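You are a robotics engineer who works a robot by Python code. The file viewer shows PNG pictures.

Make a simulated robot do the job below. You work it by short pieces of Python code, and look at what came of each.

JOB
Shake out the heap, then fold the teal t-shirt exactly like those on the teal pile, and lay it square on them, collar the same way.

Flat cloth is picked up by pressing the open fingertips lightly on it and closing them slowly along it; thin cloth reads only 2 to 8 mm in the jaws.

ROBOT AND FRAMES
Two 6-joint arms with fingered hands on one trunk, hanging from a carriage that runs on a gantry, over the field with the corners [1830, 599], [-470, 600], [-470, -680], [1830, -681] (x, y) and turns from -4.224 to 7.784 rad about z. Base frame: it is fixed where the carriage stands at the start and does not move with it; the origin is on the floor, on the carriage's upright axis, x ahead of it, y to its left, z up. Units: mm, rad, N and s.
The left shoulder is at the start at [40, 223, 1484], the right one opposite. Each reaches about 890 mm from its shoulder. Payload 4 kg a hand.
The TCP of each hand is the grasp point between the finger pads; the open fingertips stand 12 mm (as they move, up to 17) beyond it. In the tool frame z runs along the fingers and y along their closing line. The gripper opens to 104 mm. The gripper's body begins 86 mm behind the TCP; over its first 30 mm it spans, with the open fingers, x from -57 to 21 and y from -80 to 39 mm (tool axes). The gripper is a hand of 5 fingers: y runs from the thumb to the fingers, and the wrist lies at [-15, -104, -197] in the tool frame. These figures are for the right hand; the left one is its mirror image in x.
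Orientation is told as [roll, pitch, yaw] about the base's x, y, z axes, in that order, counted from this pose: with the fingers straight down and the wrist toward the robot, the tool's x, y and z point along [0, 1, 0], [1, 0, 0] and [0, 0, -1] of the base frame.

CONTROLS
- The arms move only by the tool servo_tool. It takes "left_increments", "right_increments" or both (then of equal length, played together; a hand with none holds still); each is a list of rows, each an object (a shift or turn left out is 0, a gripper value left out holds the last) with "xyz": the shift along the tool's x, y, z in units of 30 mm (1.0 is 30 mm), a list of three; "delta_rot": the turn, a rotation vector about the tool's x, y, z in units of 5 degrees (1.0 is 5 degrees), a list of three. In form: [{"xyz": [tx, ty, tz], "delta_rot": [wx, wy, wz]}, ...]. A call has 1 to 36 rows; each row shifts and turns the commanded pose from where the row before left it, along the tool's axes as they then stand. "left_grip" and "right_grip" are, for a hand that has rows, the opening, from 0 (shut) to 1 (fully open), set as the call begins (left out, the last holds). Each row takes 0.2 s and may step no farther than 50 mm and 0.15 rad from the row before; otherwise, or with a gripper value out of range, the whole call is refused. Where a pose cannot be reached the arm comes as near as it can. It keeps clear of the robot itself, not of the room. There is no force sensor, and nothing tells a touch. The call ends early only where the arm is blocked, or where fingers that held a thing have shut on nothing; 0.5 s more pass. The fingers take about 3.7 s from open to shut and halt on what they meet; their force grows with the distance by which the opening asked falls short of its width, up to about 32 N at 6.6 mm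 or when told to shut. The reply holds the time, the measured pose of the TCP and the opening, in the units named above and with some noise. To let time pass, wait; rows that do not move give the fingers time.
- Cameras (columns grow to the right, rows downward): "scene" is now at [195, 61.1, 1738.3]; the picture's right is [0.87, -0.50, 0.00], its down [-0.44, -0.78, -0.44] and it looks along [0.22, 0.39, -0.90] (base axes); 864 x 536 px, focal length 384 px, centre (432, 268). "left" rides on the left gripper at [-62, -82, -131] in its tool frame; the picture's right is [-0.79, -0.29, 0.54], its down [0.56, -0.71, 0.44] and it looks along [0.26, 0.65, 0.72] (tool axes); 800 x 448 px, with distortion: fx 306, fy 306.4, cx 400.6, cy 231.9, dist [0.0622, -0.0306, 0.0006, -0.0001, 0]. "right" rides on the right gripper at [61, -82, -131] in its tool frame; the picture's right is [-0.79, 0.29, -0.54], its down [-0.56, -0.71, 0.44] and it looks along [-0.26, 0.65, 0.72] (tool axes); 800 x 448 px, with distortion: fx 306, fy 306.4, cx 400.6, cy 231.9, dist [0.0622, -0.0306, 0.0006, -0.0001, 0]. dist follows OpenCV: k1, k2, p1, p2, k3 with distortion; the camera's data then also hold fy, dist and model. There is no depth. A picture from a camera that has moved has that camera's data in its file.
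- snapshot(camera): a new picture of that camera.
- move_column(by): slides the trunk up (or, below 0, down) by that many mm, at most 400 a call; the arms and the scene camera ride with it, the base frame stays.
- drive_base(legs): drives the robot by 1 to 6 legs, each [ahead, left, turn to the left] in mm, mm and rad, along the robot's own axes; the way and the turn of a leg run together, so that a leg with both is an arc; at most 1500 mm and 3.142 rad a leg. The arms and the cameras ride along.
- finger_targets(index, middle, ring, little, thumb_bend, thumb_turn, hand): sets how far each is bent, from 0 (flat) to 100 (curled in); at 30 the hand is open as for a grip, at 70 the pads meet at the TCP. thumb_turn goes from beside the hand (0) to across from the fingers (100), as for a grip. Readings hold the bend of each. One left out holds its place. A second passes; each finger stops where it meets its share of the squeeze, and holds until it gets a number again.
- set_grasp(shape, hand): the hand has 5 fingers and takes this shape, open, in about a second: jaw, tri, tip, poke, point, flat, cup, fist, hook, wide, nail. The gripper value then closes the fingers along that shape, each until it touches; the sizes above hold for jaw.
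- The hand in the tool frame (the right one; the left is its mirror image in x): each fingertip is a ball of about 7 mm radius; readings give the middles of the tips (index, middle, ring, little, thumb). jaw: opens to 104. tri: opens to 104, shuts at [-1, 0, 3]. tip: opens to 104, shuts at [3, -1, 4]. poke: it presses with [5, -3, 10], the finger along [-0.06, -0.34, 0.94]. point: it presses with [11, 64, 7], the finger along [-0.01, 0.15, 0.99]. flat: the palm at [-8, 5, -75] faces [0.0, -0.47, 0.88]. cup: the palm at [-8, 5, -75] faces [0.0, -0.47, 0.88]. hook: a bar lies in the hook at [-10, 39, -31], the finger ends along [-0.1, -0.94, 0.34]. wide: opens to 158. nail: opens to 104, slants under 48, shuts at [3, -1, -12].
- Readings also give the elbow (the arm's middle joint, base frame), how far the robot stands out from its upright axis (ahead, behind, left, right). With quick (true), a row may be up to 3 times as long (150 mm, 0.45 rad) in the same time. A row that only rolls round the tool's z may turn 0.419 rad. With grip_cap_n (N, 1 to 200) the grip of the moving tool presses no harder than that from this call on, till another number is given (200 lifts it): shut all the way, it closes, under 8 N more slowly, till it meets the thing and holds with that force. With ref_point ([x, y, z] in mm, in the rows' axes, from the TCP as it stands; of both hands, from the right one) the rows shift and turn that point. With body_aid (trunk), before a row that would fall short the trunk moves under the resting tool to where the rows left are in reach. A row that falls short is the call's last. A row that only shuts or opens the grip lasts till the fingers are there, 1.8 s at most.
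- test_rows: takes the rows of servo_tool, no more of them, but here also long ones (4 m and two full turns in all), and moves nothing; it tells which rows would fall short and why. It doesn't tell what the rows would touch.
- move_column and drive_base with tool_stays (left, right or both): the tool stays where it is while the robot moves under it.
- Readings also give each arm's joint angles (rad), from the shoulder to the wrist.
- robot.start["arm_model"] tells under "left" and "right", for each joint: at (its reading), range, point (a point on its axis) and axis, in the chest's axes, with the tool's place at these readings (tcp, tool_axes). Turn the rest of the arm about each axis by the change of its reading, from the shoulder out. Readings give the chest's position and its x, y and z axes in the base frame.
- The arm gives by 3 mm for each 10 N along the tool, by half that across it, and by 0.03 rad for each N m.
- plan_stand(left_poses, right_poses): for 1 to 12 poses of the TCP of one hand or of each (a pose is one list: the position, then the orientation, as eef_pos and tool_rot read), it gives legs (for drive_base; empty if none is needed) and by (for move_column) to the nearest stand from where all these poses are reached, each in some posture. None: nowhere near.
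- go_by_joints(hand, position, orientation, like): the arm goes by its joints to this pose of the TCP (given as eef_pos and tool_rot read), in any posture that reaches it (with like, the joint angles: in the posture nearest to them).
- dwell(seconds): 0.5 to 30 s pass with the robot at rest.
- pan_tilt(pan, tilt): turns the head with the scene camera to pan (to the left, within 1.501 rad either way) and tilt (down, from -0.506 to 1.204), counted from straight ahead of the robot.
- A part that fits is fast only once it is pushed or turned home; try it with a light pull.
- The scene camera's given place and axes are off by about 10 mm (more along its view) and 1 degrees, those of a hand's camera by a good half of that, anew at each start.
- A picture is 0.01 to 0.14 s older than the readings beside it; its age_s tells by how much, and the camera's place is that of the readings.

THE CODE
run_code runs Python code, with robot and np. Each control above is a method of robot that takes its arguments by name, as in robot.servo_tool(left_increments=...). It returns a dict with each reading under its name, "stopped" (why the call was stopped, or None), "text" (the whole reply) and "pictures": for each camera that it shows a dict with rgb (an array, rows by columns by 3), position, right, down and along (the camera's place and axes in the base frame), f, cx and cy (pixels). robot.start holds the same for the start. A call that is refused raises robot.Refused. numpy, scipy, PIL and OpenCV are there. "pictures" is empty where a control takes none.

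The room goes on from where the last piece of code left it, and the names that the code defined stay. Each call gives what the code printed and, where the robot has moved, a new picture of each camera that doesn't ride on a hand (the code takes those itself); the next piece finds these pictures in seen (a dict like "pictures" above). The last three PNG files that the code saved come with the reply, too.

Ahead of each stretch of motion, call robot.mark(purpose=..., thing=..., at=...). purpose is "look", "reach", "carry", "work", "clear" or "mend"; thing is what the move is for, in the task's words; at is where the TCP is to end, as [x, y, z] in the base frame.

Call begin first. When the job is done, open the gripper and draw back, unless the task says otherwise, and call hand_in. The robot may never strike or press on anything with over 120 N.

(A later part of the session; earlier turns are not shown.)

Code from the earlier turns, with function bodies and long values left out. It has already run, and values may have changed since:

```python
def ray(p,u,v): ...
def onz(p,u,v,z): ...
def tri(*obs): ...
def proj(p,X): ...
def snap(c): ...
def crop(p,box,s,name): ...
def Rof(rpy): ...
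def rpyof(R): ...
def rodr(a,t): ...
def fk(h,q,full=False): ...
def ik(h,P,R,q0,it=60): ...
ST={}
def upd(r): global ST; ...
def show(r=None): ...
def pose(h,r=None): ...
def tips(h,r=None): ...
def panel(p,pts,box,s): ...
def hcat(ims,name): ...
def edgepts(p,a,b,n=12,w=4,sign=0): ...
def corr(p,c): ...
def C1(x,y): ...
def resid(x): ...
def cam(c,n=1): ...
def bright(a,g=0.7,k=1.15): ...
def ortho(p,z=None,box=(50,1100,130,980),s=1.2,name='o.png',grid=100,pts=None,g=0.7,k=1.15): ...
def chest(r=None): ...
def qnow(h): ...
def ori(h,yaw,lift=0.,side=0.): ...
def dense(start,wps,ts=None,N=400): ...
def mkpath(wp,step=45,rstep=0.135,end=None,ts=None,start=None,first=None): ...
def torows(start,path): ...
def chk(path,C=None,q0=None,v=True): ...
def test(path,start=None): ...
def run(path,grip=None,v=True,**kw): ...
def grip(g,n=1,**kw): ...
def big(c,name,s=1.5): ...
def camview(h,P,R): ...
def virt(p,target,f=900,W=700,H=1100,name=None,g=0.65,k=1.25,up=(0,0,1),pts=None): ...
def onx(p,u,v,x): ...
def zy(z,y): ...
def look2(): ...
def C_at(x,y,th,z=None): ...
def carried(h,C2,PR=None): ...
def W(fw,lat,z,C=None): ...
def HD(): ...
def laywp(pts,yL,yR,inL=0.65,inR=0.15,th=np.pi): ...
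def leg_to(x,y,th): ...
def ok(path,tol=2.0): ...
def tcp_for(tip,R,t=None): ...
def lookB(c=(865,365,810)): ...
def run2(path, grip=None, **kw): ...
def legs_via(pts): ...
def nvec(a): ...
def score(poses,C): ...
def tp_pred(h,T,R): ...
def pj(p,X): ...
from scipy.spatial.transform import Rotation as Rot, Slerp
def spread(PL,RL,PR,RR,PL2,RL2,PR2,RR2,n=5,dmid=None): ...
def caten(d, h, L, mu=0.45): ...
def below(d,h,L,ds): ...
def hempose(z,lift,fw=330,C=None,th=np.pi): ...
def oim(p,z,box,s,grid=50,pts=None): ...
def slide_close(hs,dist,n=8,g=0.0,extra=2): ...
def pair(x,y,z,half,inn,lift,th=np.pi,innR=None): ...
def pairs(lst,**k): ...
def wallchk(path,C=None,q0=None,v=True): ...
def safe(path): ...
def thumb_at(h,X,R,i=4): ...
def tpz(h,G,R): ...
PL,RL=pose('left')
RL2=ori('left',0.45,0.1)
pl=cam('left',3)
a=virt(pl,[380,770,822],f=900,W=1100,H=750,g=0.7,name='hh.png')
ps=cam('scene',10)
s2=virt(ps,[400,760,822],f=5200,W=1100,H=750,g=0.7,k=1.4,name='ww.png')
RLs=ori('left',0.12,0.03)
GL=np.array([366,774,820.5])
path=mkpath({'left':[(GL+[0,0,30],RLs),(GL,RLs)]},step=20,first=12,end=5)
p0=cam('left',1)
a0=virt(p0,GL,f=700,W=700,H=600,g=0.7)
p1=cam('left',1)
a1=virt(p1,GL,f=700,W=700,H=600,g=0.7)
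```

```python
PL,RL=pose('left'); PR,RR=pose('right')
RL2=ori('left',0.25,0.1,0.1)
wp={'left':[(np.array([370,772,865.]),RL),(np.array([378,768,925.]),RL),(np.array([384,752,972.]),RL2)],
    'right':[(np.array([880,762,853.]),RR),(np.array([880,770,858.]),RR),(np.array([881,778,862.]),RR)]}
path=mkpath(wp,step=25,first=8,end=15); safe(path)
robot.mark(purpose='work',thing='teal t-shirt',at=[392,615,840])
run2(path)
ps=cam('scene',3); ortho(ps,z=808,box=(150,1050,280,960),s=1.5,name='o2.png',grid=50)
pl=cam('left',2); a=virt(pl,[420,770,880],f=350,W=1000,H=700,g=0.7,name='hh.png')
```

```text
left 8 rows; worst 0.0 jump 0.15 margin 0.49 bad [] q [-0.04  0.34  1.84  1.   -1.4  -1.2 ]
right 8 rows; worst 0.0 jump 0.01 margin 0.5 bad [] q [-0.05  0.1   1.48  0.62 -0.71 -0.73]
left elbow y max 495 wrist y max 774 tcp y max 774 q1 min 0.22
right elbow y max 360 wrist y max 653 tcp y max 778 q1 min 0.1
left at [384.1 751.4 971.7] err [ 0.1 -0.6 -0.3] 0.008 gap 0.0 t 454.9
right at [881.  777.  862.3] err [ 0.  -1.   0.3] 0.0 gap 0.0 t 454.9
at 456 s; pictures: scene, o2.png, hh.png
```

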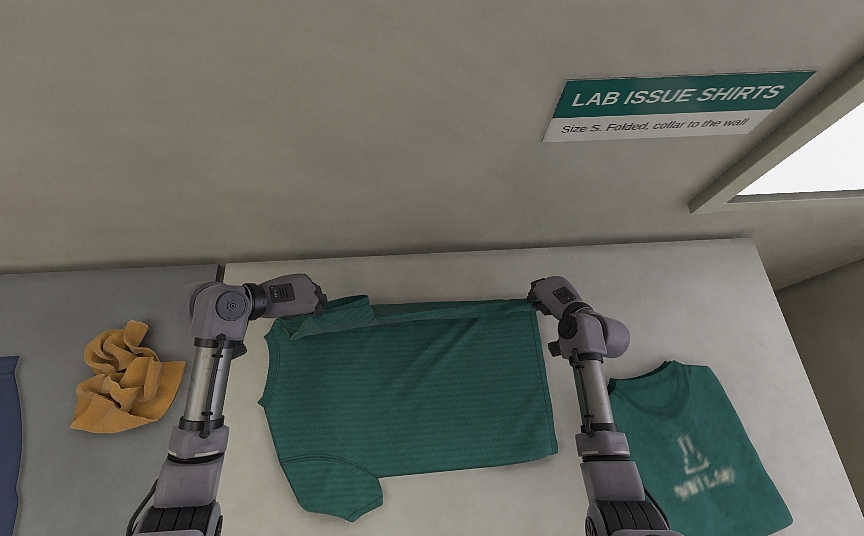

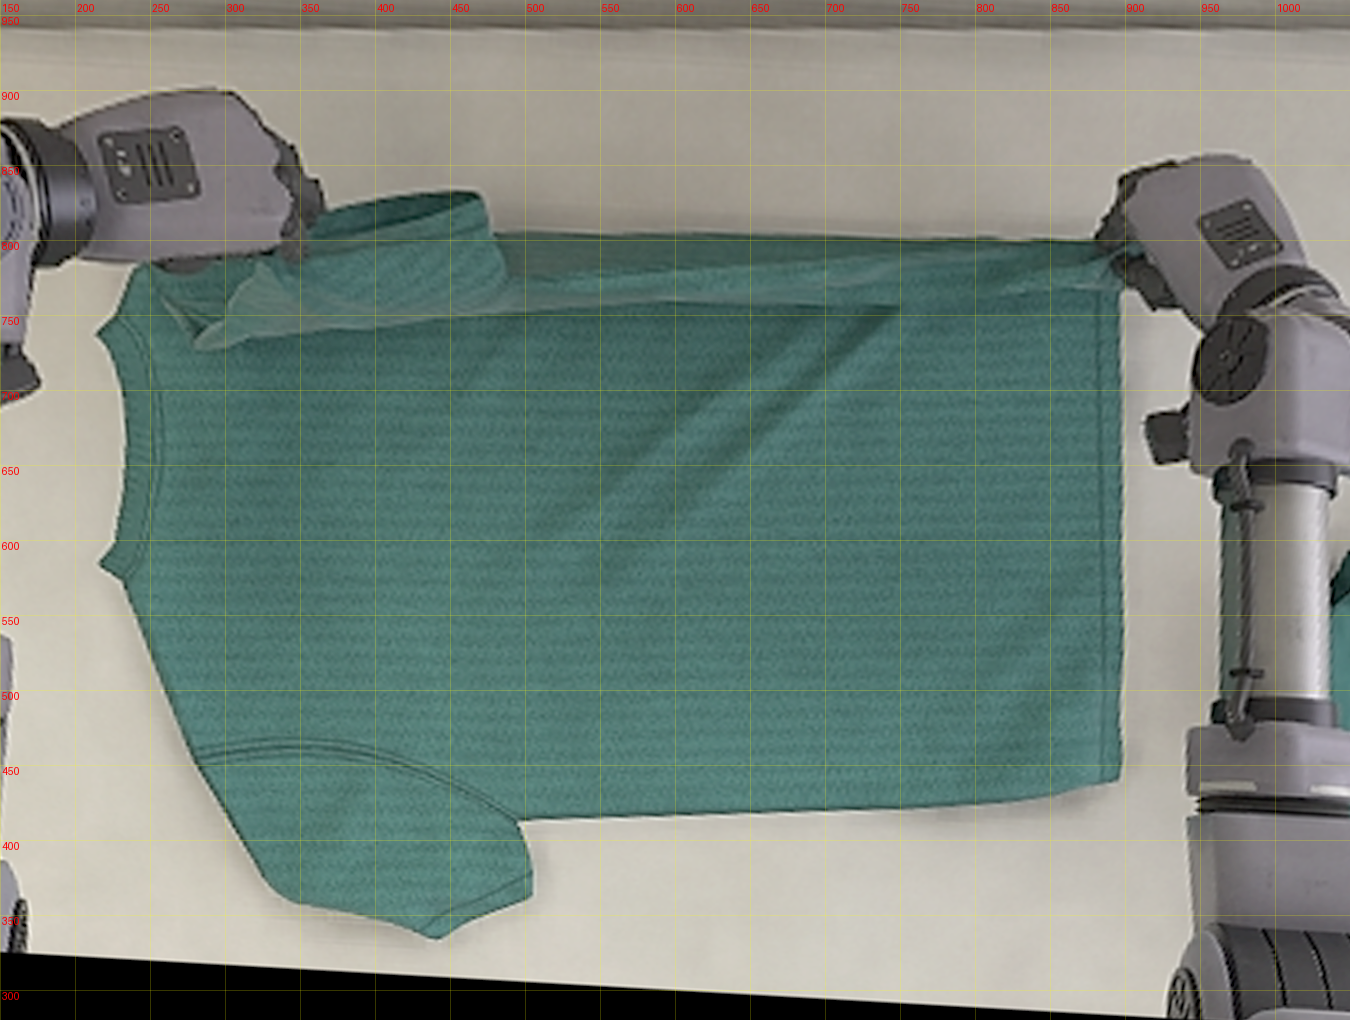

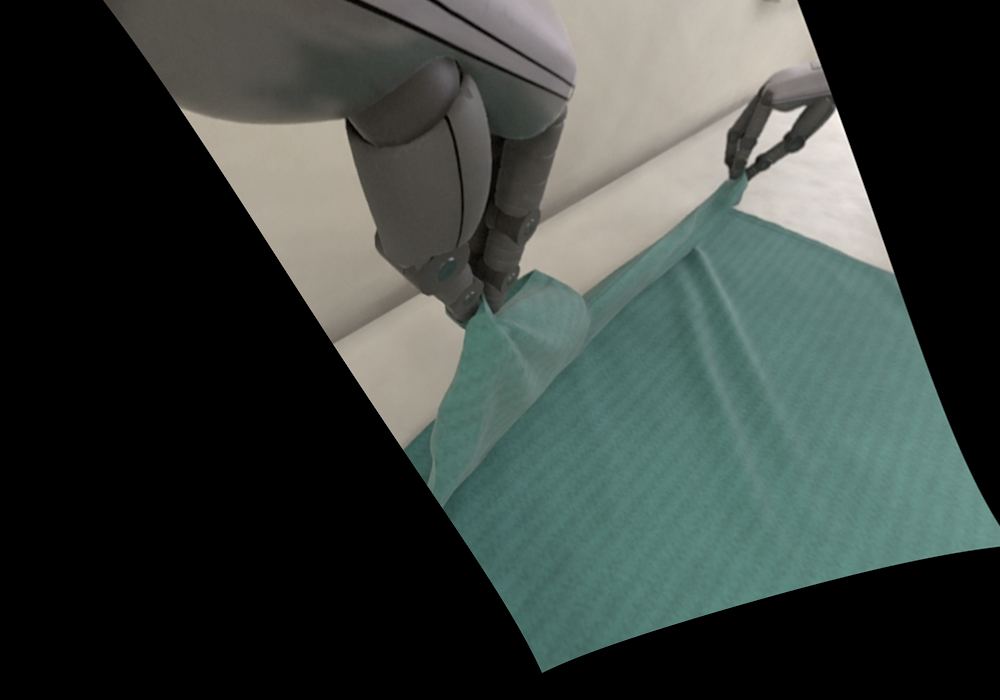

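```python
PL,RL=pose('left'); PR,RR=pose('right')
RL2=ori('left',0.35,0.1,0.35); RL3=ori('left',0.4,0.1,0.55); RR2=ori('right',np.pi/2+0.45,0.4)
wp={'left':[(np.array([386,695,965.]),RL2),(np.array([386,640,915.]),RL3),(np.array([386,612,858.]),RL3)],
    'right':[(np.array([881,770,860.]),RR),(np.array([882,760,852.]),RR2),(np.array([882,754,840.]),RR2)]}
path=mkpath(wp,step=28,first=12,end=10); safe(path)
robot.mark(purpose='work',thing='teal t-shirt',at=[386,612,858])
run2(path)
ps=cam('scene',3); ortho(ps,z=808,box=(150,1050,280,960),s=1.5,name='o2.png',grid=50)
pl=cam('left',2); pr=cam('right',2); a=virt(pl,[450,690,820],f=400,W=800,H=600,g=0.7); b=virt(pr,[860,770,820],f=500,W=600,H=600,g=0.7); hcat([a['im'],b['im']],'hh.png')
```

```text
left 9 rows; worst 0.1 jump 0.16 margin 0.4 bad [] q [-0.6   0.18  1.88  0.95 -0.6  -1.8 ]
right 9 rows; worst 0.2 jump 0.1 margin 0.5 bad [] q [-0.13  0.2   1.42  1.22 -0.55 -1.22]
left elbow y max 368 wrist y max 689 tcp y max 737 q1 min 0.18
right elbow y max 353 wrist y max 645 tcp y max 770 q1 min 0.1
left at [386.1 612.  857.6] err [ 0.1  0.  -0.4] 0.004 gap 0.0 t 458.0
right at [881.9 754.6 839.8] err [-0.1  0.6 -0.2] 0.005 gap 0.0 t 458.0
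at 458 s; pictures: scene, o2.png, hh.png
```

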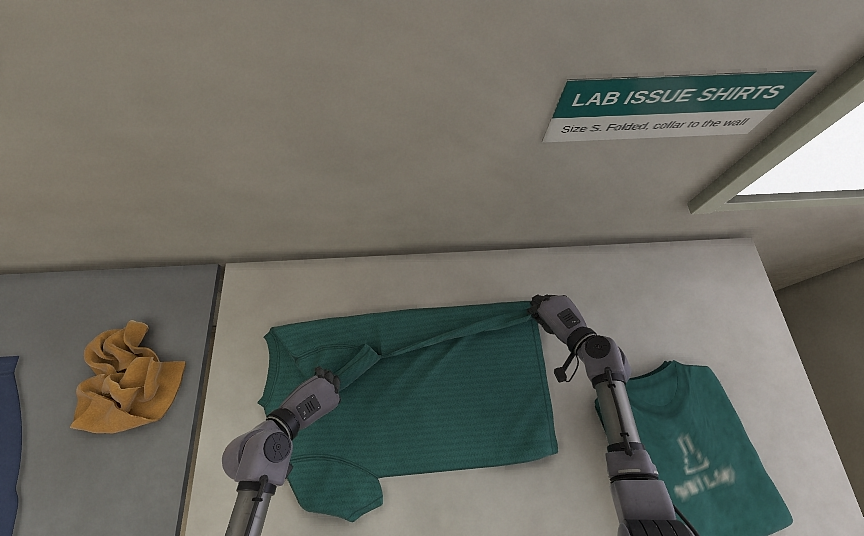

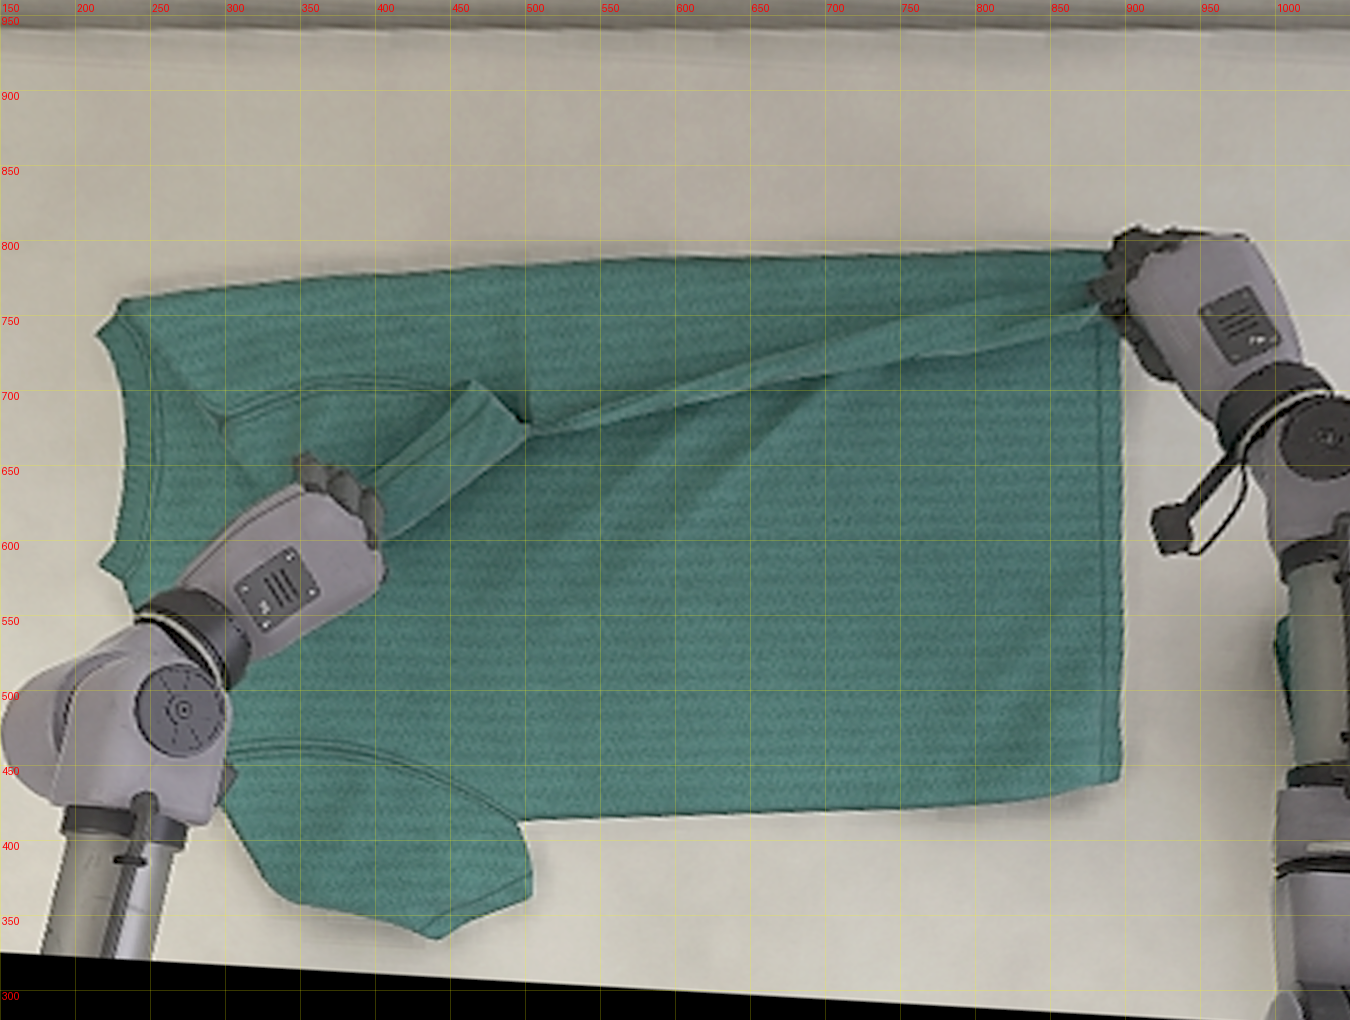

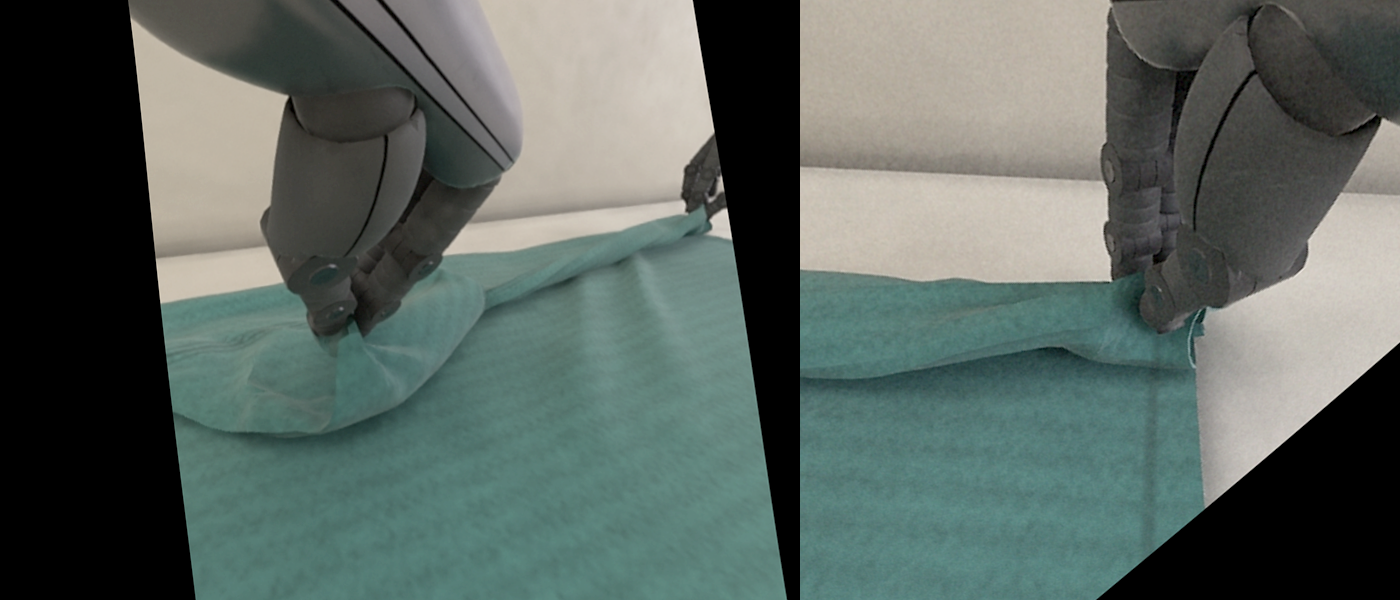

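```python
PL,RL=pose('left'); PR,RR=pose('right')
RL2=ori('left',0.1,0.08,0.4); RL3=ori('left',-0.4,0.05,0.3); RR2=ori('right',np.pi/2+0.45,0.4)
wp={'left':[(np.array([385,655,920.]),RL),(np.array([384,725,975.]),RL2),(np.array([380,795,995.]),RL3)],
    'right':[(np.array([882,765,850.]),RR2),(np.array([882,780,862.]),RR2),(np.array([882,798,870.]),RR2)]}
path=mkpath(wp,step=30,first=12,end=15); safe(path)
robot.mark(purpose='mend',thing='teal t-shirt',at=[380,795,995])
run2(path); print(ST['stands out'])
ps=cam('scene',3); ortho(ps,z=808,box=(150,1050,280,960),s=1.5,name='o2.png',grid=50)
pl=cam('left',2); a=virt(pl,[450,780,900],f=350,W=1000,H=700,g=0.7,name='hh.png')
```

```text
left 10 rows; worst 0.1 jump 0.16 margin 0.25 bad [] q [ 0.22  0.32  1.62  1.09 -1.76 -1.83]
right 10 rows; worst 0.1 jump 0.02 margin 0.58 bad [] q [-0.04  0.18  1.43  1.07 -0.6  -1.08]
left elbow y max 480 wrist y max 800 tcp y max 795 q1 min 0.18
right elbow y max 364 wrist y max 649 tcp y max 798 q1 min 0.18
left at [379.9 794.5 994.9] err [-0.1 -0.5 -0.1] 0.003 gap 0.0 t 460.9
right at [881.9 797.7 869.2] err [-0.1 -0.3 -0.8] 0.003 gap 0.0 t 460.9
[530.0, 90.0, 430.0, 400.0]
at 462 s; pictures: scene, o2.png, hh.png
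```

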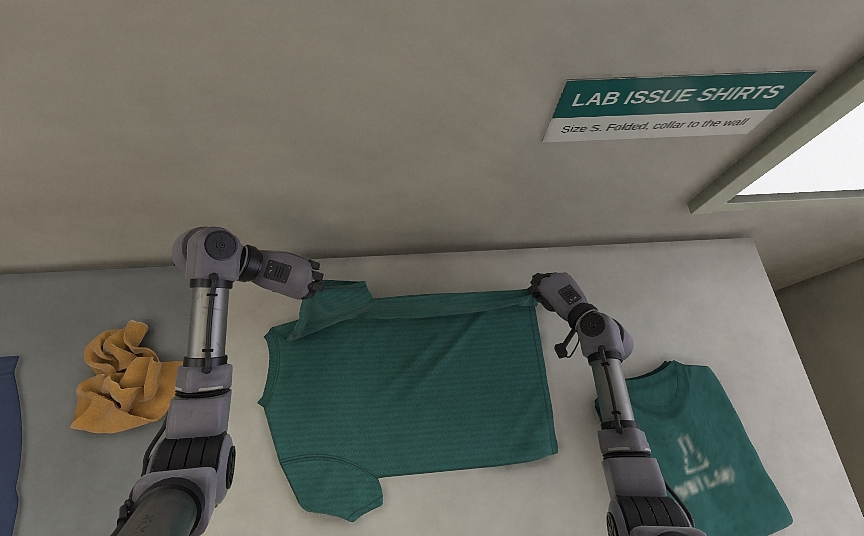

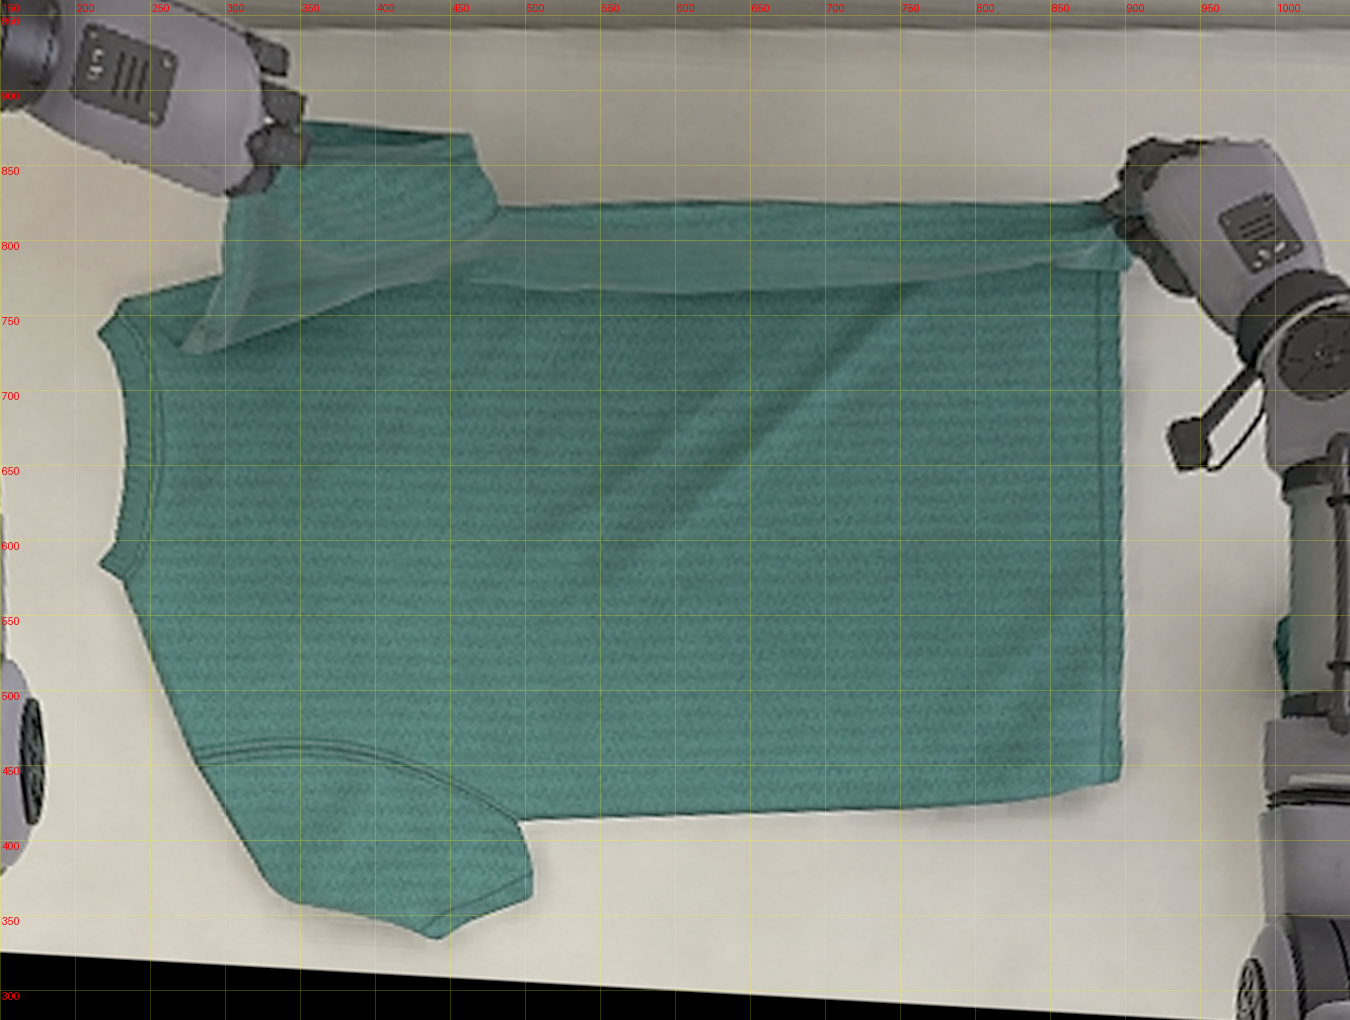

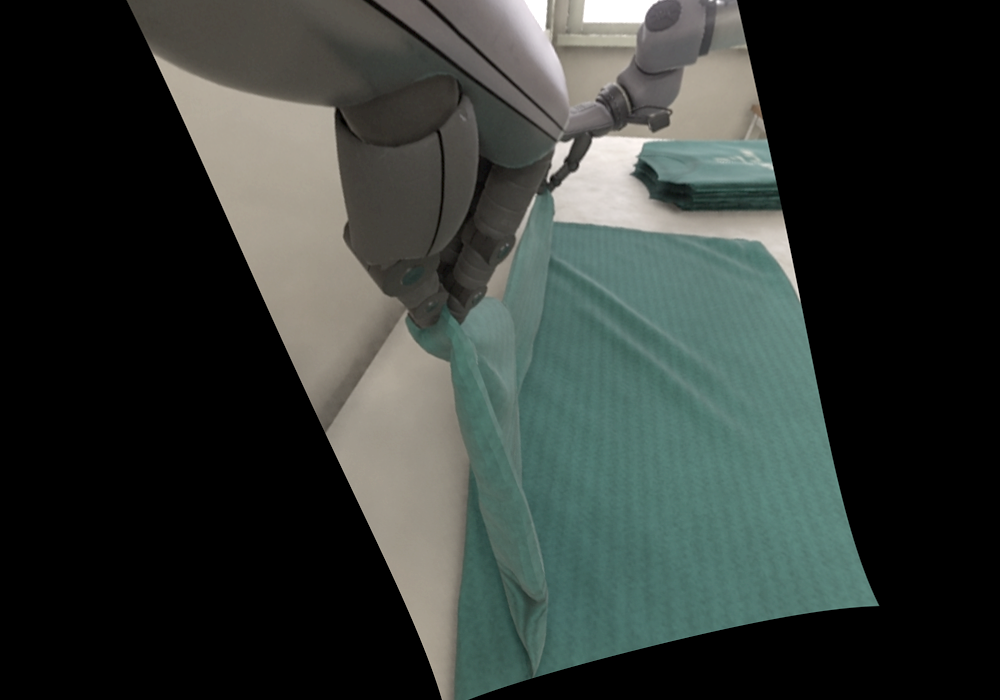

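```python
PL,RL=pose('left'); PR,RR=pose('right')
RL2=ori('left',0.0,0.05,0.35); RL3=ori('left',0.15,0.05,0.4)
wp={'left':[(np.array([386,840,1008.]),RL2),(np.array([390,876,1008.]),RL3),(np.array([386,876,968.]),RL3)],
    'right':[(np.array([882,808,868.]),RR),(np.array([882,815,866.]),RR),(np.array([882,815,862.]),RR)]}
path=mkpath(wp,step=22,first=12,end=12); safe(path)
robot.mark(purpose='mend',thing='teal t-shirt',at=[386,876,968])
run2(path); print(ST['stands out'])
ps=cam('scene',3); ortho(ps,z=808,box=(150,1050,280,960),s=1.5,name='o2.png',grid=50)
pl=cam('left',2); a=virt(pl,[430,810,880],f=350,W=1000,H=700,g=0.7,name='hh.png')
```

```text
left 7 rows; worst 0.0 jump 0.11 margin 0.35 bad [] q [ 0.22  0.22  1.53  0.86 -1.28 -1.56]
right 7 rows; worst 0.1 jump 0.02 margin 0.57 bad [] q [ 0.02  0.17  1.33  1.1  -0.6  -1.12]
left elbow y max 481 wrist y max 799 tcp y max 876 q1 min 0.22
right elbow y max 386 wrist y max 666 tcp y max 815 q1 min 0.17
left at [386.2 876.2 967.6] err [ 0.2  0.2 -0.4] 0.007 gap 0.0 t 463.6
right at [882.2 815.4 861.8] err [ 0.2  0.4 -0.2] 0.0 gap 0.0 t 463.6
[580.0, 90.0, 410.0, 400.0]
at 464 s; pictures: scene, o2.png, hh.png
```

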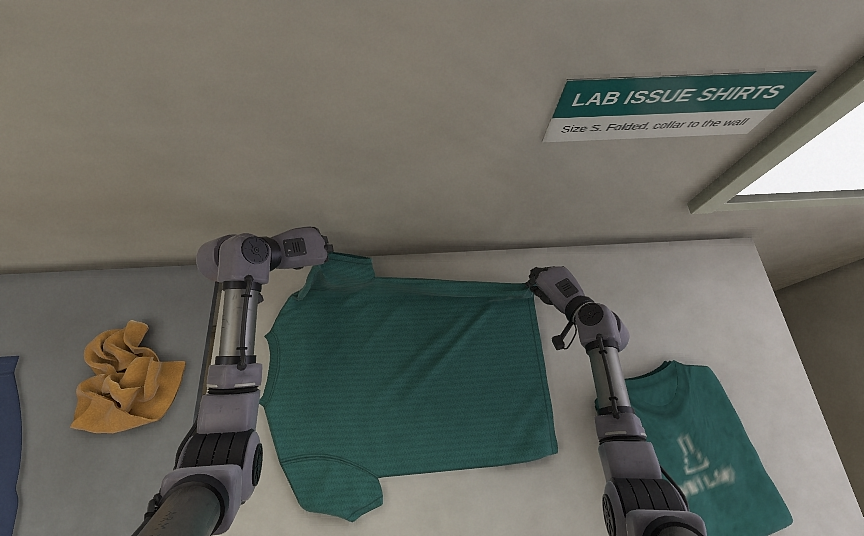

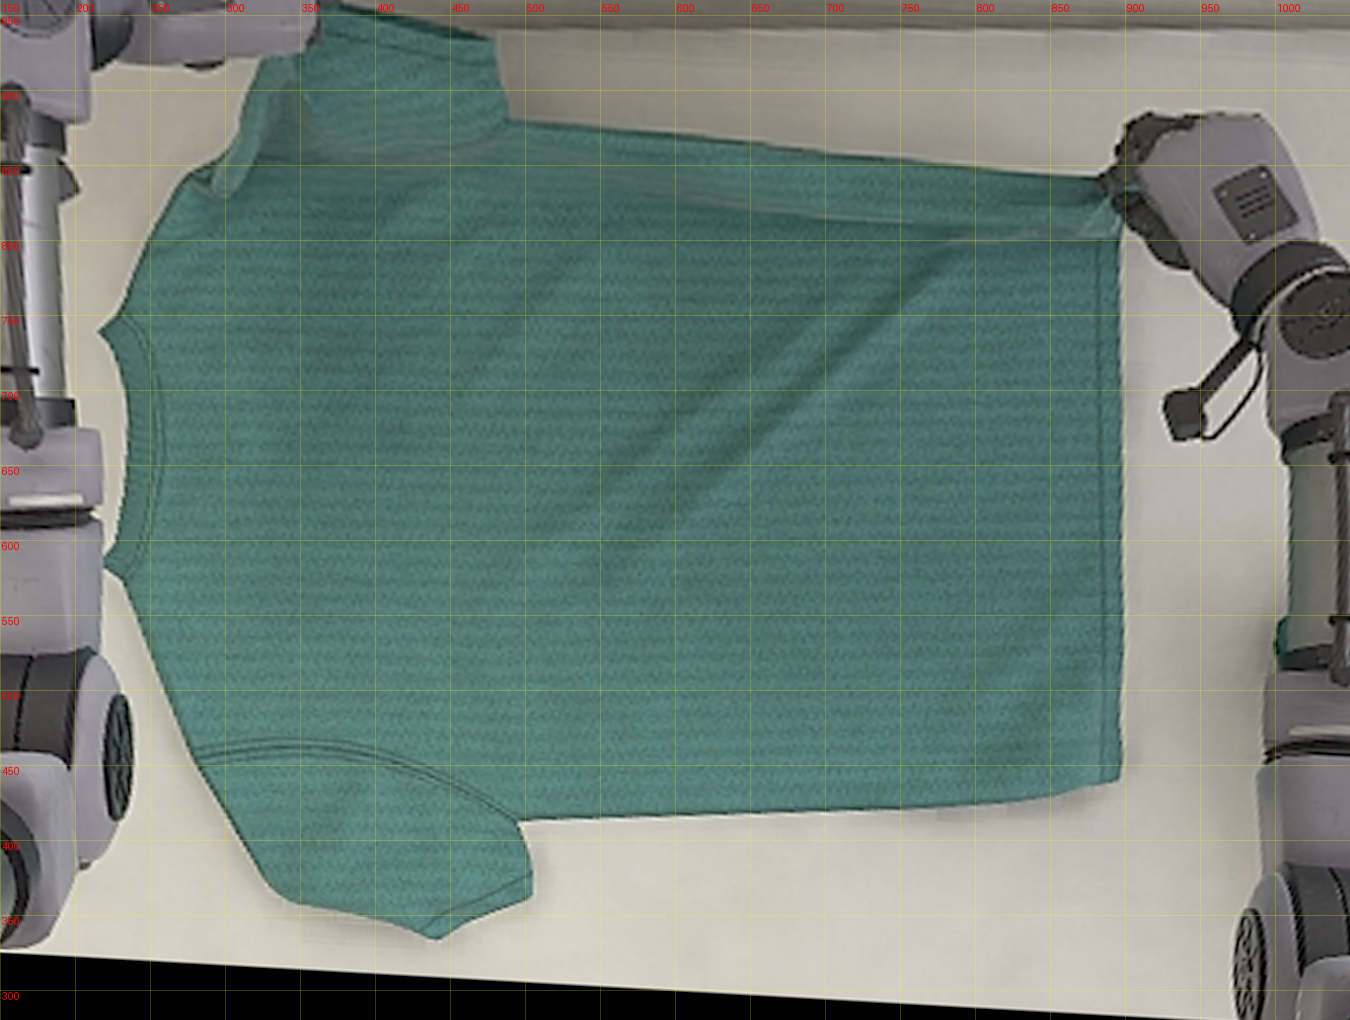

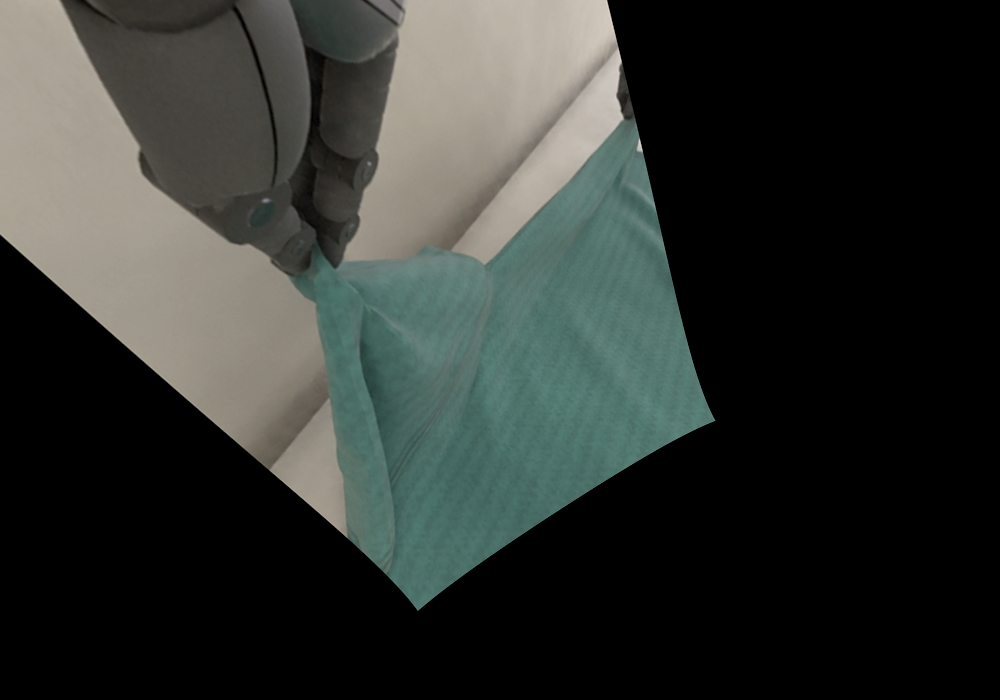

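```python
PL,RL=pose('left'); PR,RR=pose('right')
RL2=ori('left',-0.05,0.05,0.5); RL3=ori('left',-0.15,0.05,0.7)
wp={'left':[(np.array([378,815,968.]),RL2),(np.array([372,745,940.]),RL3),(np.array([368,697,888.]),RL3)],
    'right':[(np.array([882,800,862.]),RR),(np.array([882,785,858.]),RR),(np.array([882,773,846.]),ori('right',np.pi/2+0.45,0.5))]}
path=mkpath(wp,step=30,first=12,end=14); safe(path)
robot.mark(purpose='work',thing='teal t-shirt',at=[368,680,855])
run2(path)
ps=cam('scene',3); ortho(ps,z=808,box=(150,1050,280,960),s=1.5,name='o2.png',grid=50)
pl=cam('left',2); a=virt(pl,[450,740,830],f=400,W=1000,H=700,g=0.7,name='hh.png')
```

```text
left 9 rows; worst 0.0 jump 0.13 margin 0.64 bad [] q [-0.33  0.41  1.73  1.32 -0.96 -2.25]
right 9 rows; worst 0.1 jump 0.1 margin 0.58 bad [] q [-0.08  0.24  1.34  1.5  -0.53 -1.46]
left elbow y max 468 wrist y max 787 tcp y max 863 q1 min 0.24
right elbow y max 382 wrist y max 662 tcp y max 811 q1 min 0.18
left at [368.3 697.4 887.3] err [ 0.3  0.4 -0.7] 0.009 gap 0.0 t 466.2
right at [881.8 773.3 846.2] err [-0.2  0.3  0.2] 0.005 gap 0.0 t 466.2
at 466 s; pictures: scene, o2.png, hh.png
```

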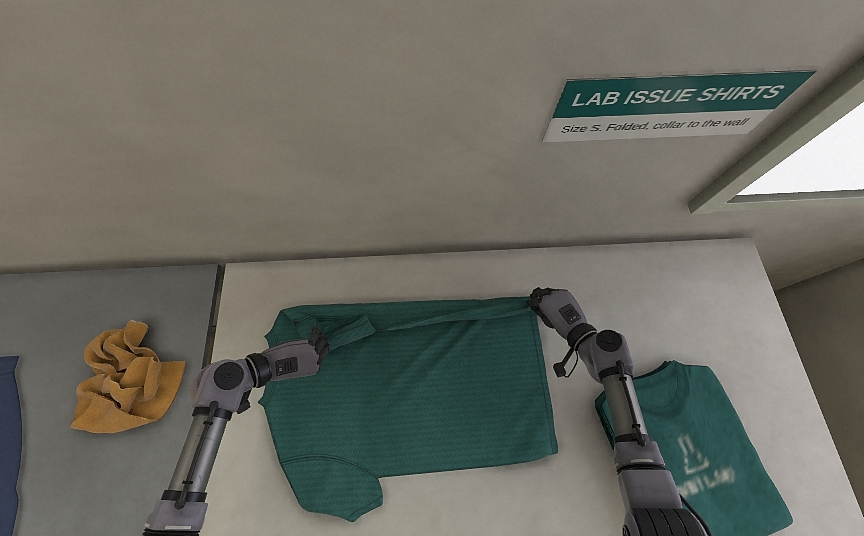

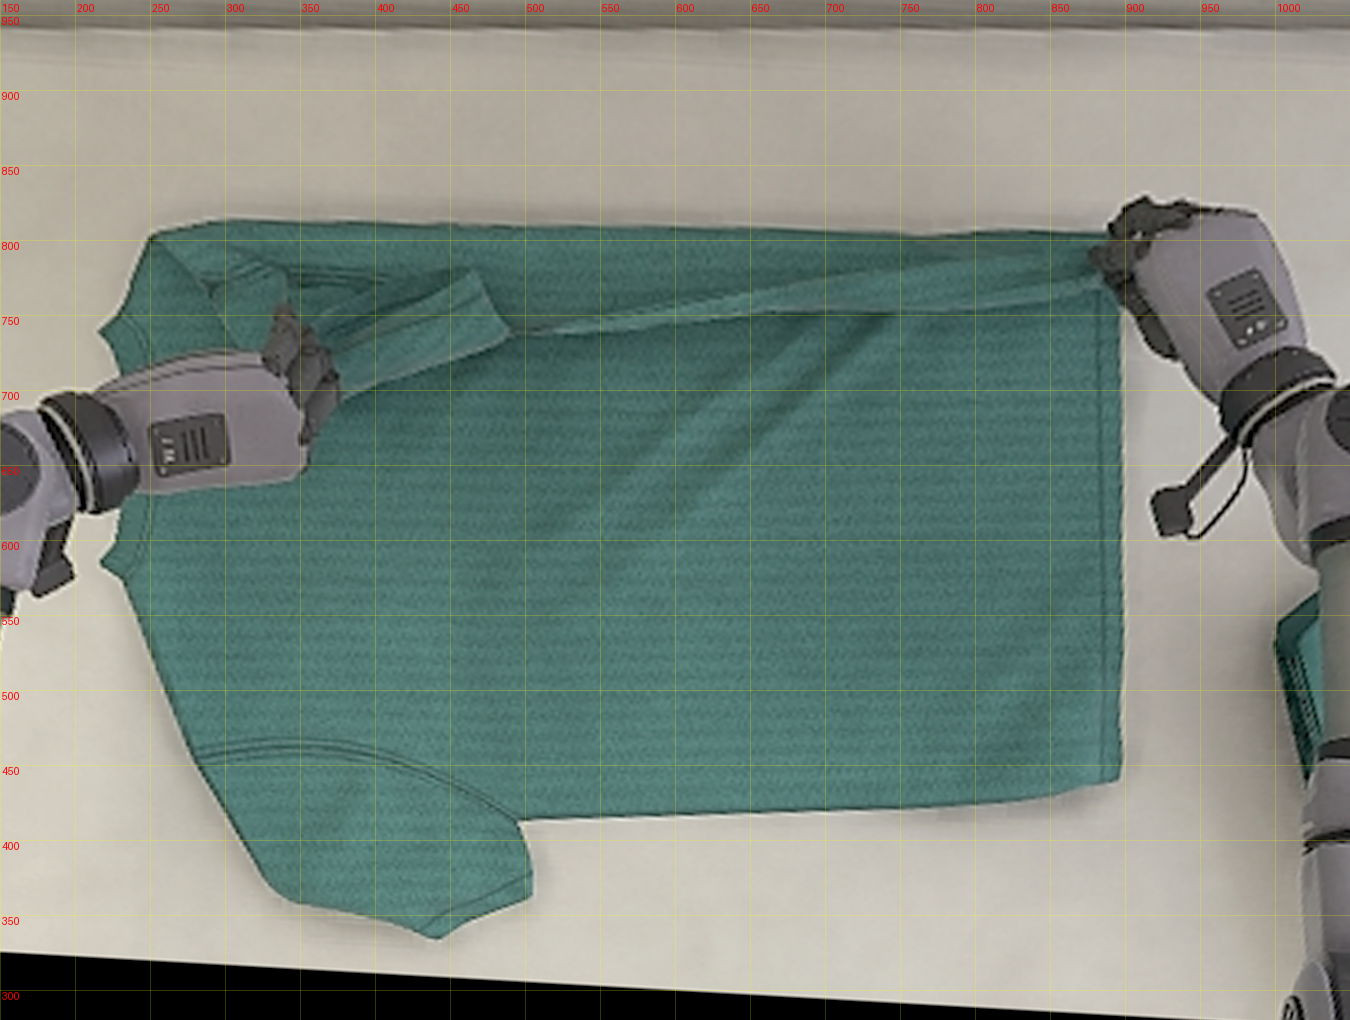

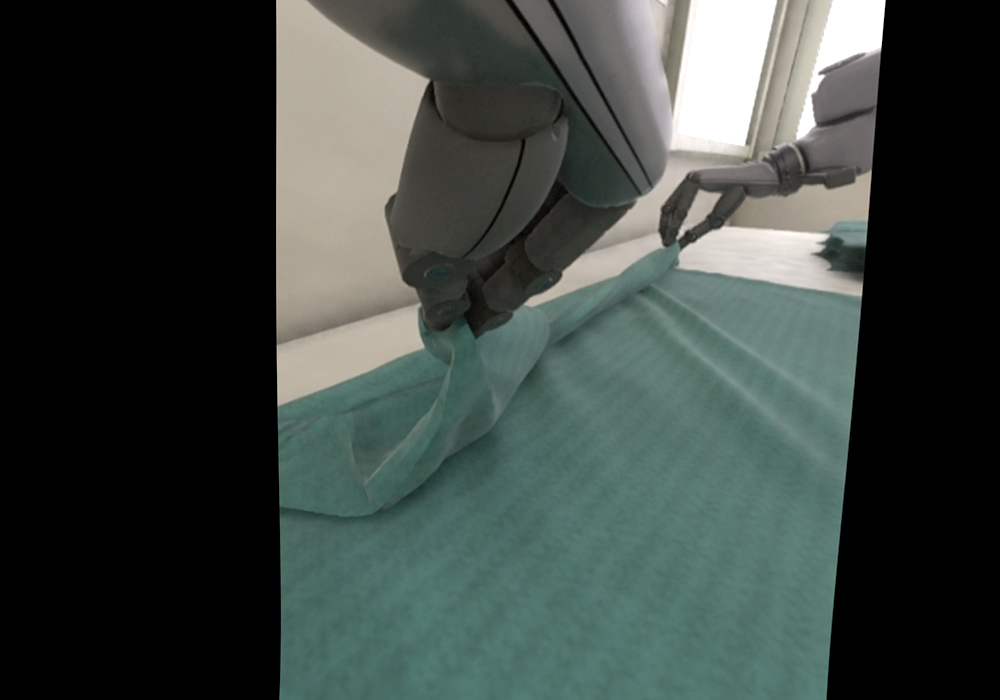

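```python
PL,RL=pose('left'); PR,RR=pose('right')
RL3=ori('left',-0.1,0.05,0.62)
wp={'left':[(np.array([370,678,868.]),RL),(np.array([372,660,840.]),RL3)],
    'right':[(np.array([882,771,838.]),RR),(np.array([882,769,830.]),RR)]}
path=mkpath(wp,step=16,first=10,end=8); safe(path)
robot.mark(purpose='work',thing='teal t-shirt',at=[372,660,840])
run2(path); print(tips('left').round(),tips('right').round())
ps=cam('scene',3); ortho(ps,z=808,box=(150,1050,500,900),s=1.5,name='o2.png',grid=50)
pl=cam('left',2); pr=cam('right',2); a=virt(pl,[430,700,825],f=450,W=800,H=600,g=0.7); b=virt(pr,[865,775,820],f=600,W=600,H=600,g=0.7); hcat([a['im'],b['im']],'hh.png')
```

```text
left 5 rows; worst 0.2 jump 0.04 margin 0.69 bad [] q [-0.35  0.34  1.64  1.28 -0.94 -2.28]
right 5 rows; worst 0.1 jump 0.03 margin 0.64 bad [] q [-0.06  0.24  1.26  1.61 -0.53 -1.58]
left elbow y max 303 wrist y max 594 tcp y max 689 q1 min 0.34
right elbow y max 356 wrist y max 611 tcp y max 772 q1 min 0.24
left at [372.4 660.2 840.6] err [0.4 0.2 0.6] 0.005 gap 0.0 t 467.9
right at [882.2 768.8 830.7] err [ 0.2 -0.2  0.7] 0.002 gap 0.0 t 467.9
[[378. 658. 834.]
 [379. 671. 841.]
 [375. 682. 855.]
 [376. 688. 875.]
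 [371. 664. 841.]] [[873. 773. 829.]
 [888. 780. 830.]
 [905. 780. 830.]
 [923. 783. 842.]
 [885. 765. 824.]]
at 468 s; pictures: scene, o2.png, hh.png
```

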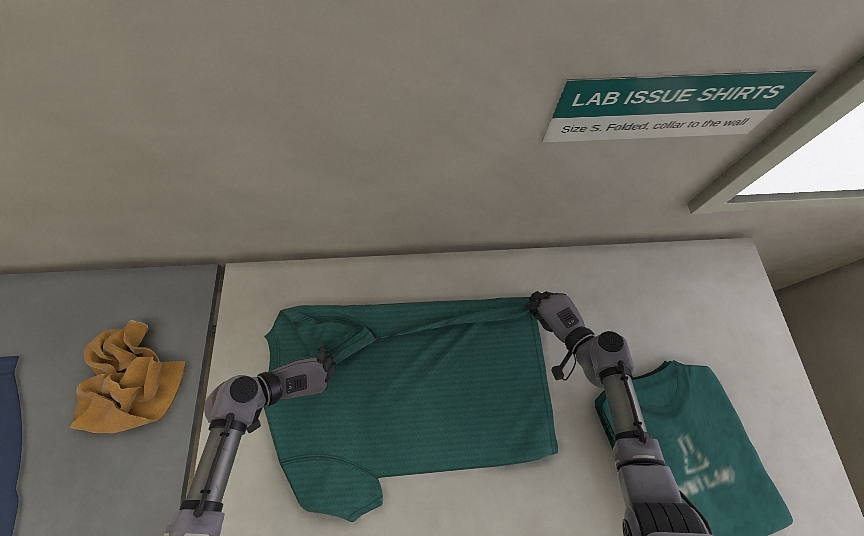

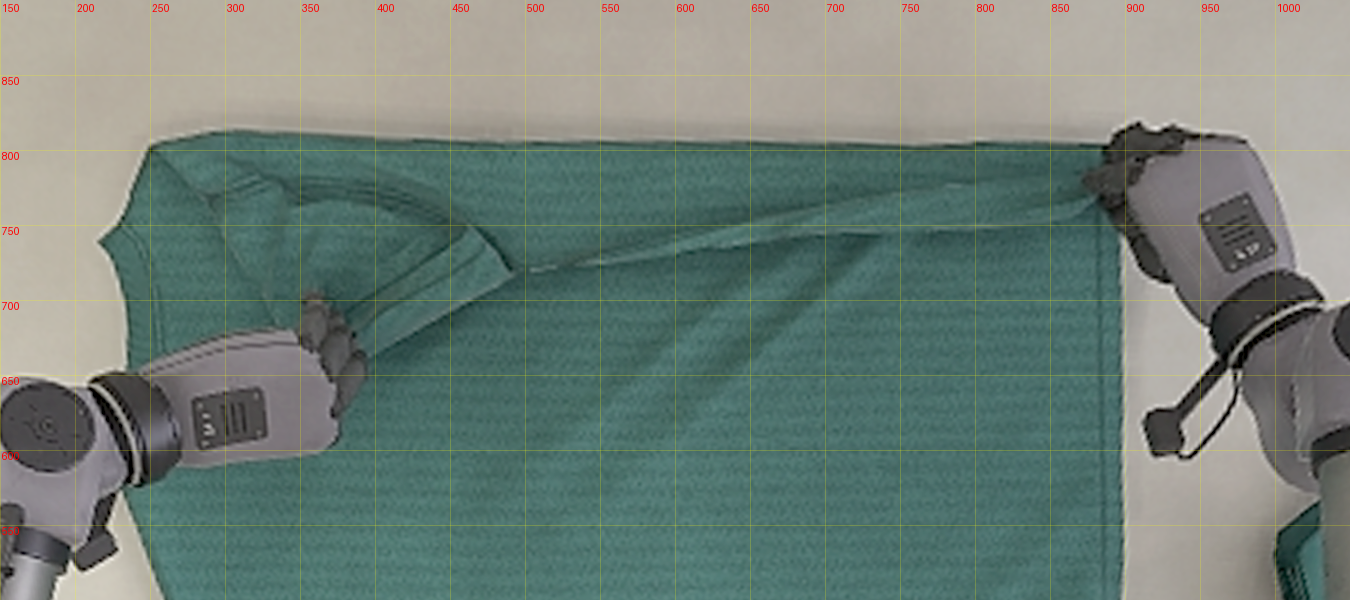

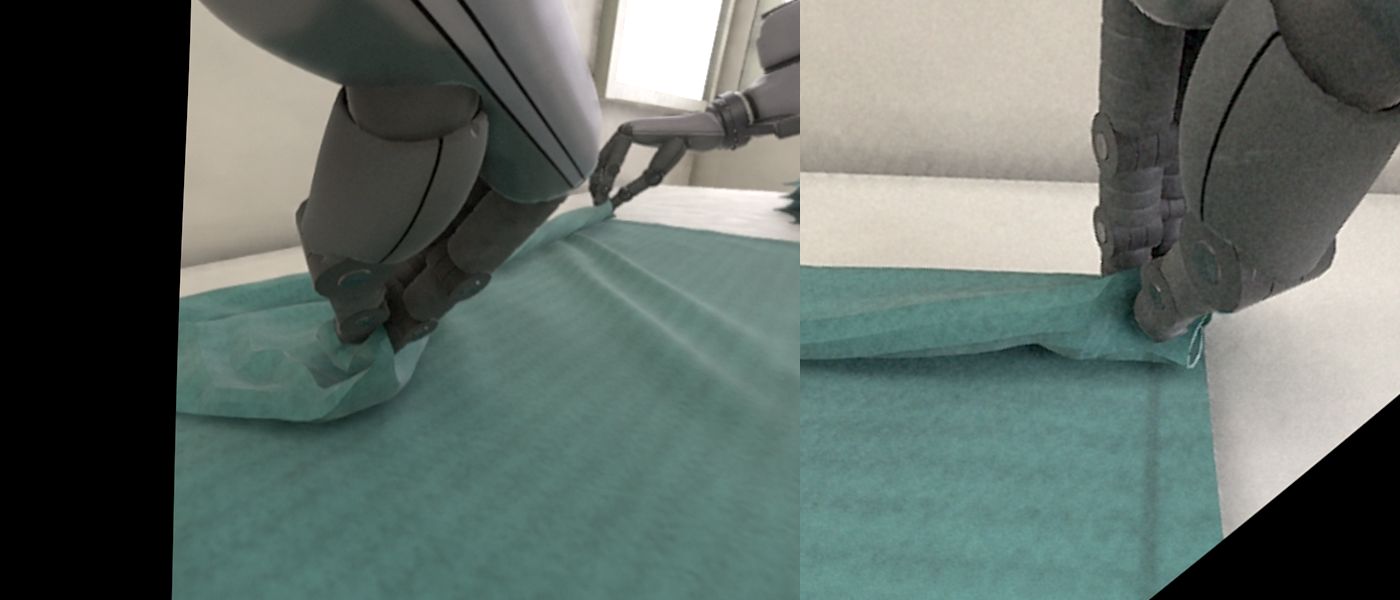

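```python
PL,RL=pose('left'); PR,RR=pose('right'); n=8
sl=Slerp([0,1],Rot.from_matrix([RL,ori('left',0.0,0.03,0.3)])); sr=Slerp([0,1],Rot.from_matrix([RR,ori('right',np.pi/2+0.3,0.1)]))
path={'left':[(PL+np.array([0,-6,4])*(i+1)/n,sl((i+1)/n).as_matrix()) for i in range(n)],'right':[(PR+np.array([0,-4,4])*(i+1)/n,sr((i+1)/n).as_matrix()) for i in range(n)]}
safe(path)
robot.mark(purpose='clear',thing='teal t-shirt',at=path['left'][-1][0].tolist())
run2(path,grip={'left':0.5,'right':0.45}); print(tips('left').round(),tips('right').round())
ps=cam('scene',3); ortho(ps,z=808,box=(150,1050,500,900),s=1.5,name='o2.png',grid=50)
pl=cam('left',2); pr=cam('right',2); a=virt(pl,[420,690,820],f=450,W=800,H=600,g=0.7); b=virt(pr,[865,770,820],f=600,W=600,H=600,g=0.7); hcat([a['im'],b['im']],'hh.png')
```

```text
left 8 rows; worst 0.0 jump 0.07 margin 0.69 bad [] q [-0.28  0.29  1.68  1.01 -1.15 -1.82]
right 8 rows; worst 0.0 jump 0.2 margin 0.45 bad [] q [-0.04  0.05  1.4   0.44 -0.68 -0.58]
left elbow y max 316 wrist y max 611 tcp y max 659 q1 min 0.29
right elbow y max 365 wrist y max 651 tcp y max 768 q1 min 0.05
left at [371.9 654.6 844.7] err [-0.5  0.4  0.1] 0.004 gap 52.1 t 470.1
right at [881.9 764.8 834.4] err [-0.3  0.  -0.3] 0.01 gap 47.4 t 470.1
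[[405. 647. 840.]
 [405. 665. 845.]
 [404. 682. 854.]
 [405. 699. 872.]
 [338. 656. 841.]] [[865. 791. 834.]
 [882. 798. 835.]
 [900. 802. 836.]
 [921. 808. 850.]
 [891. 735. 828.]]
at 470 s; pictures: scene, o2.png, hh.png
```

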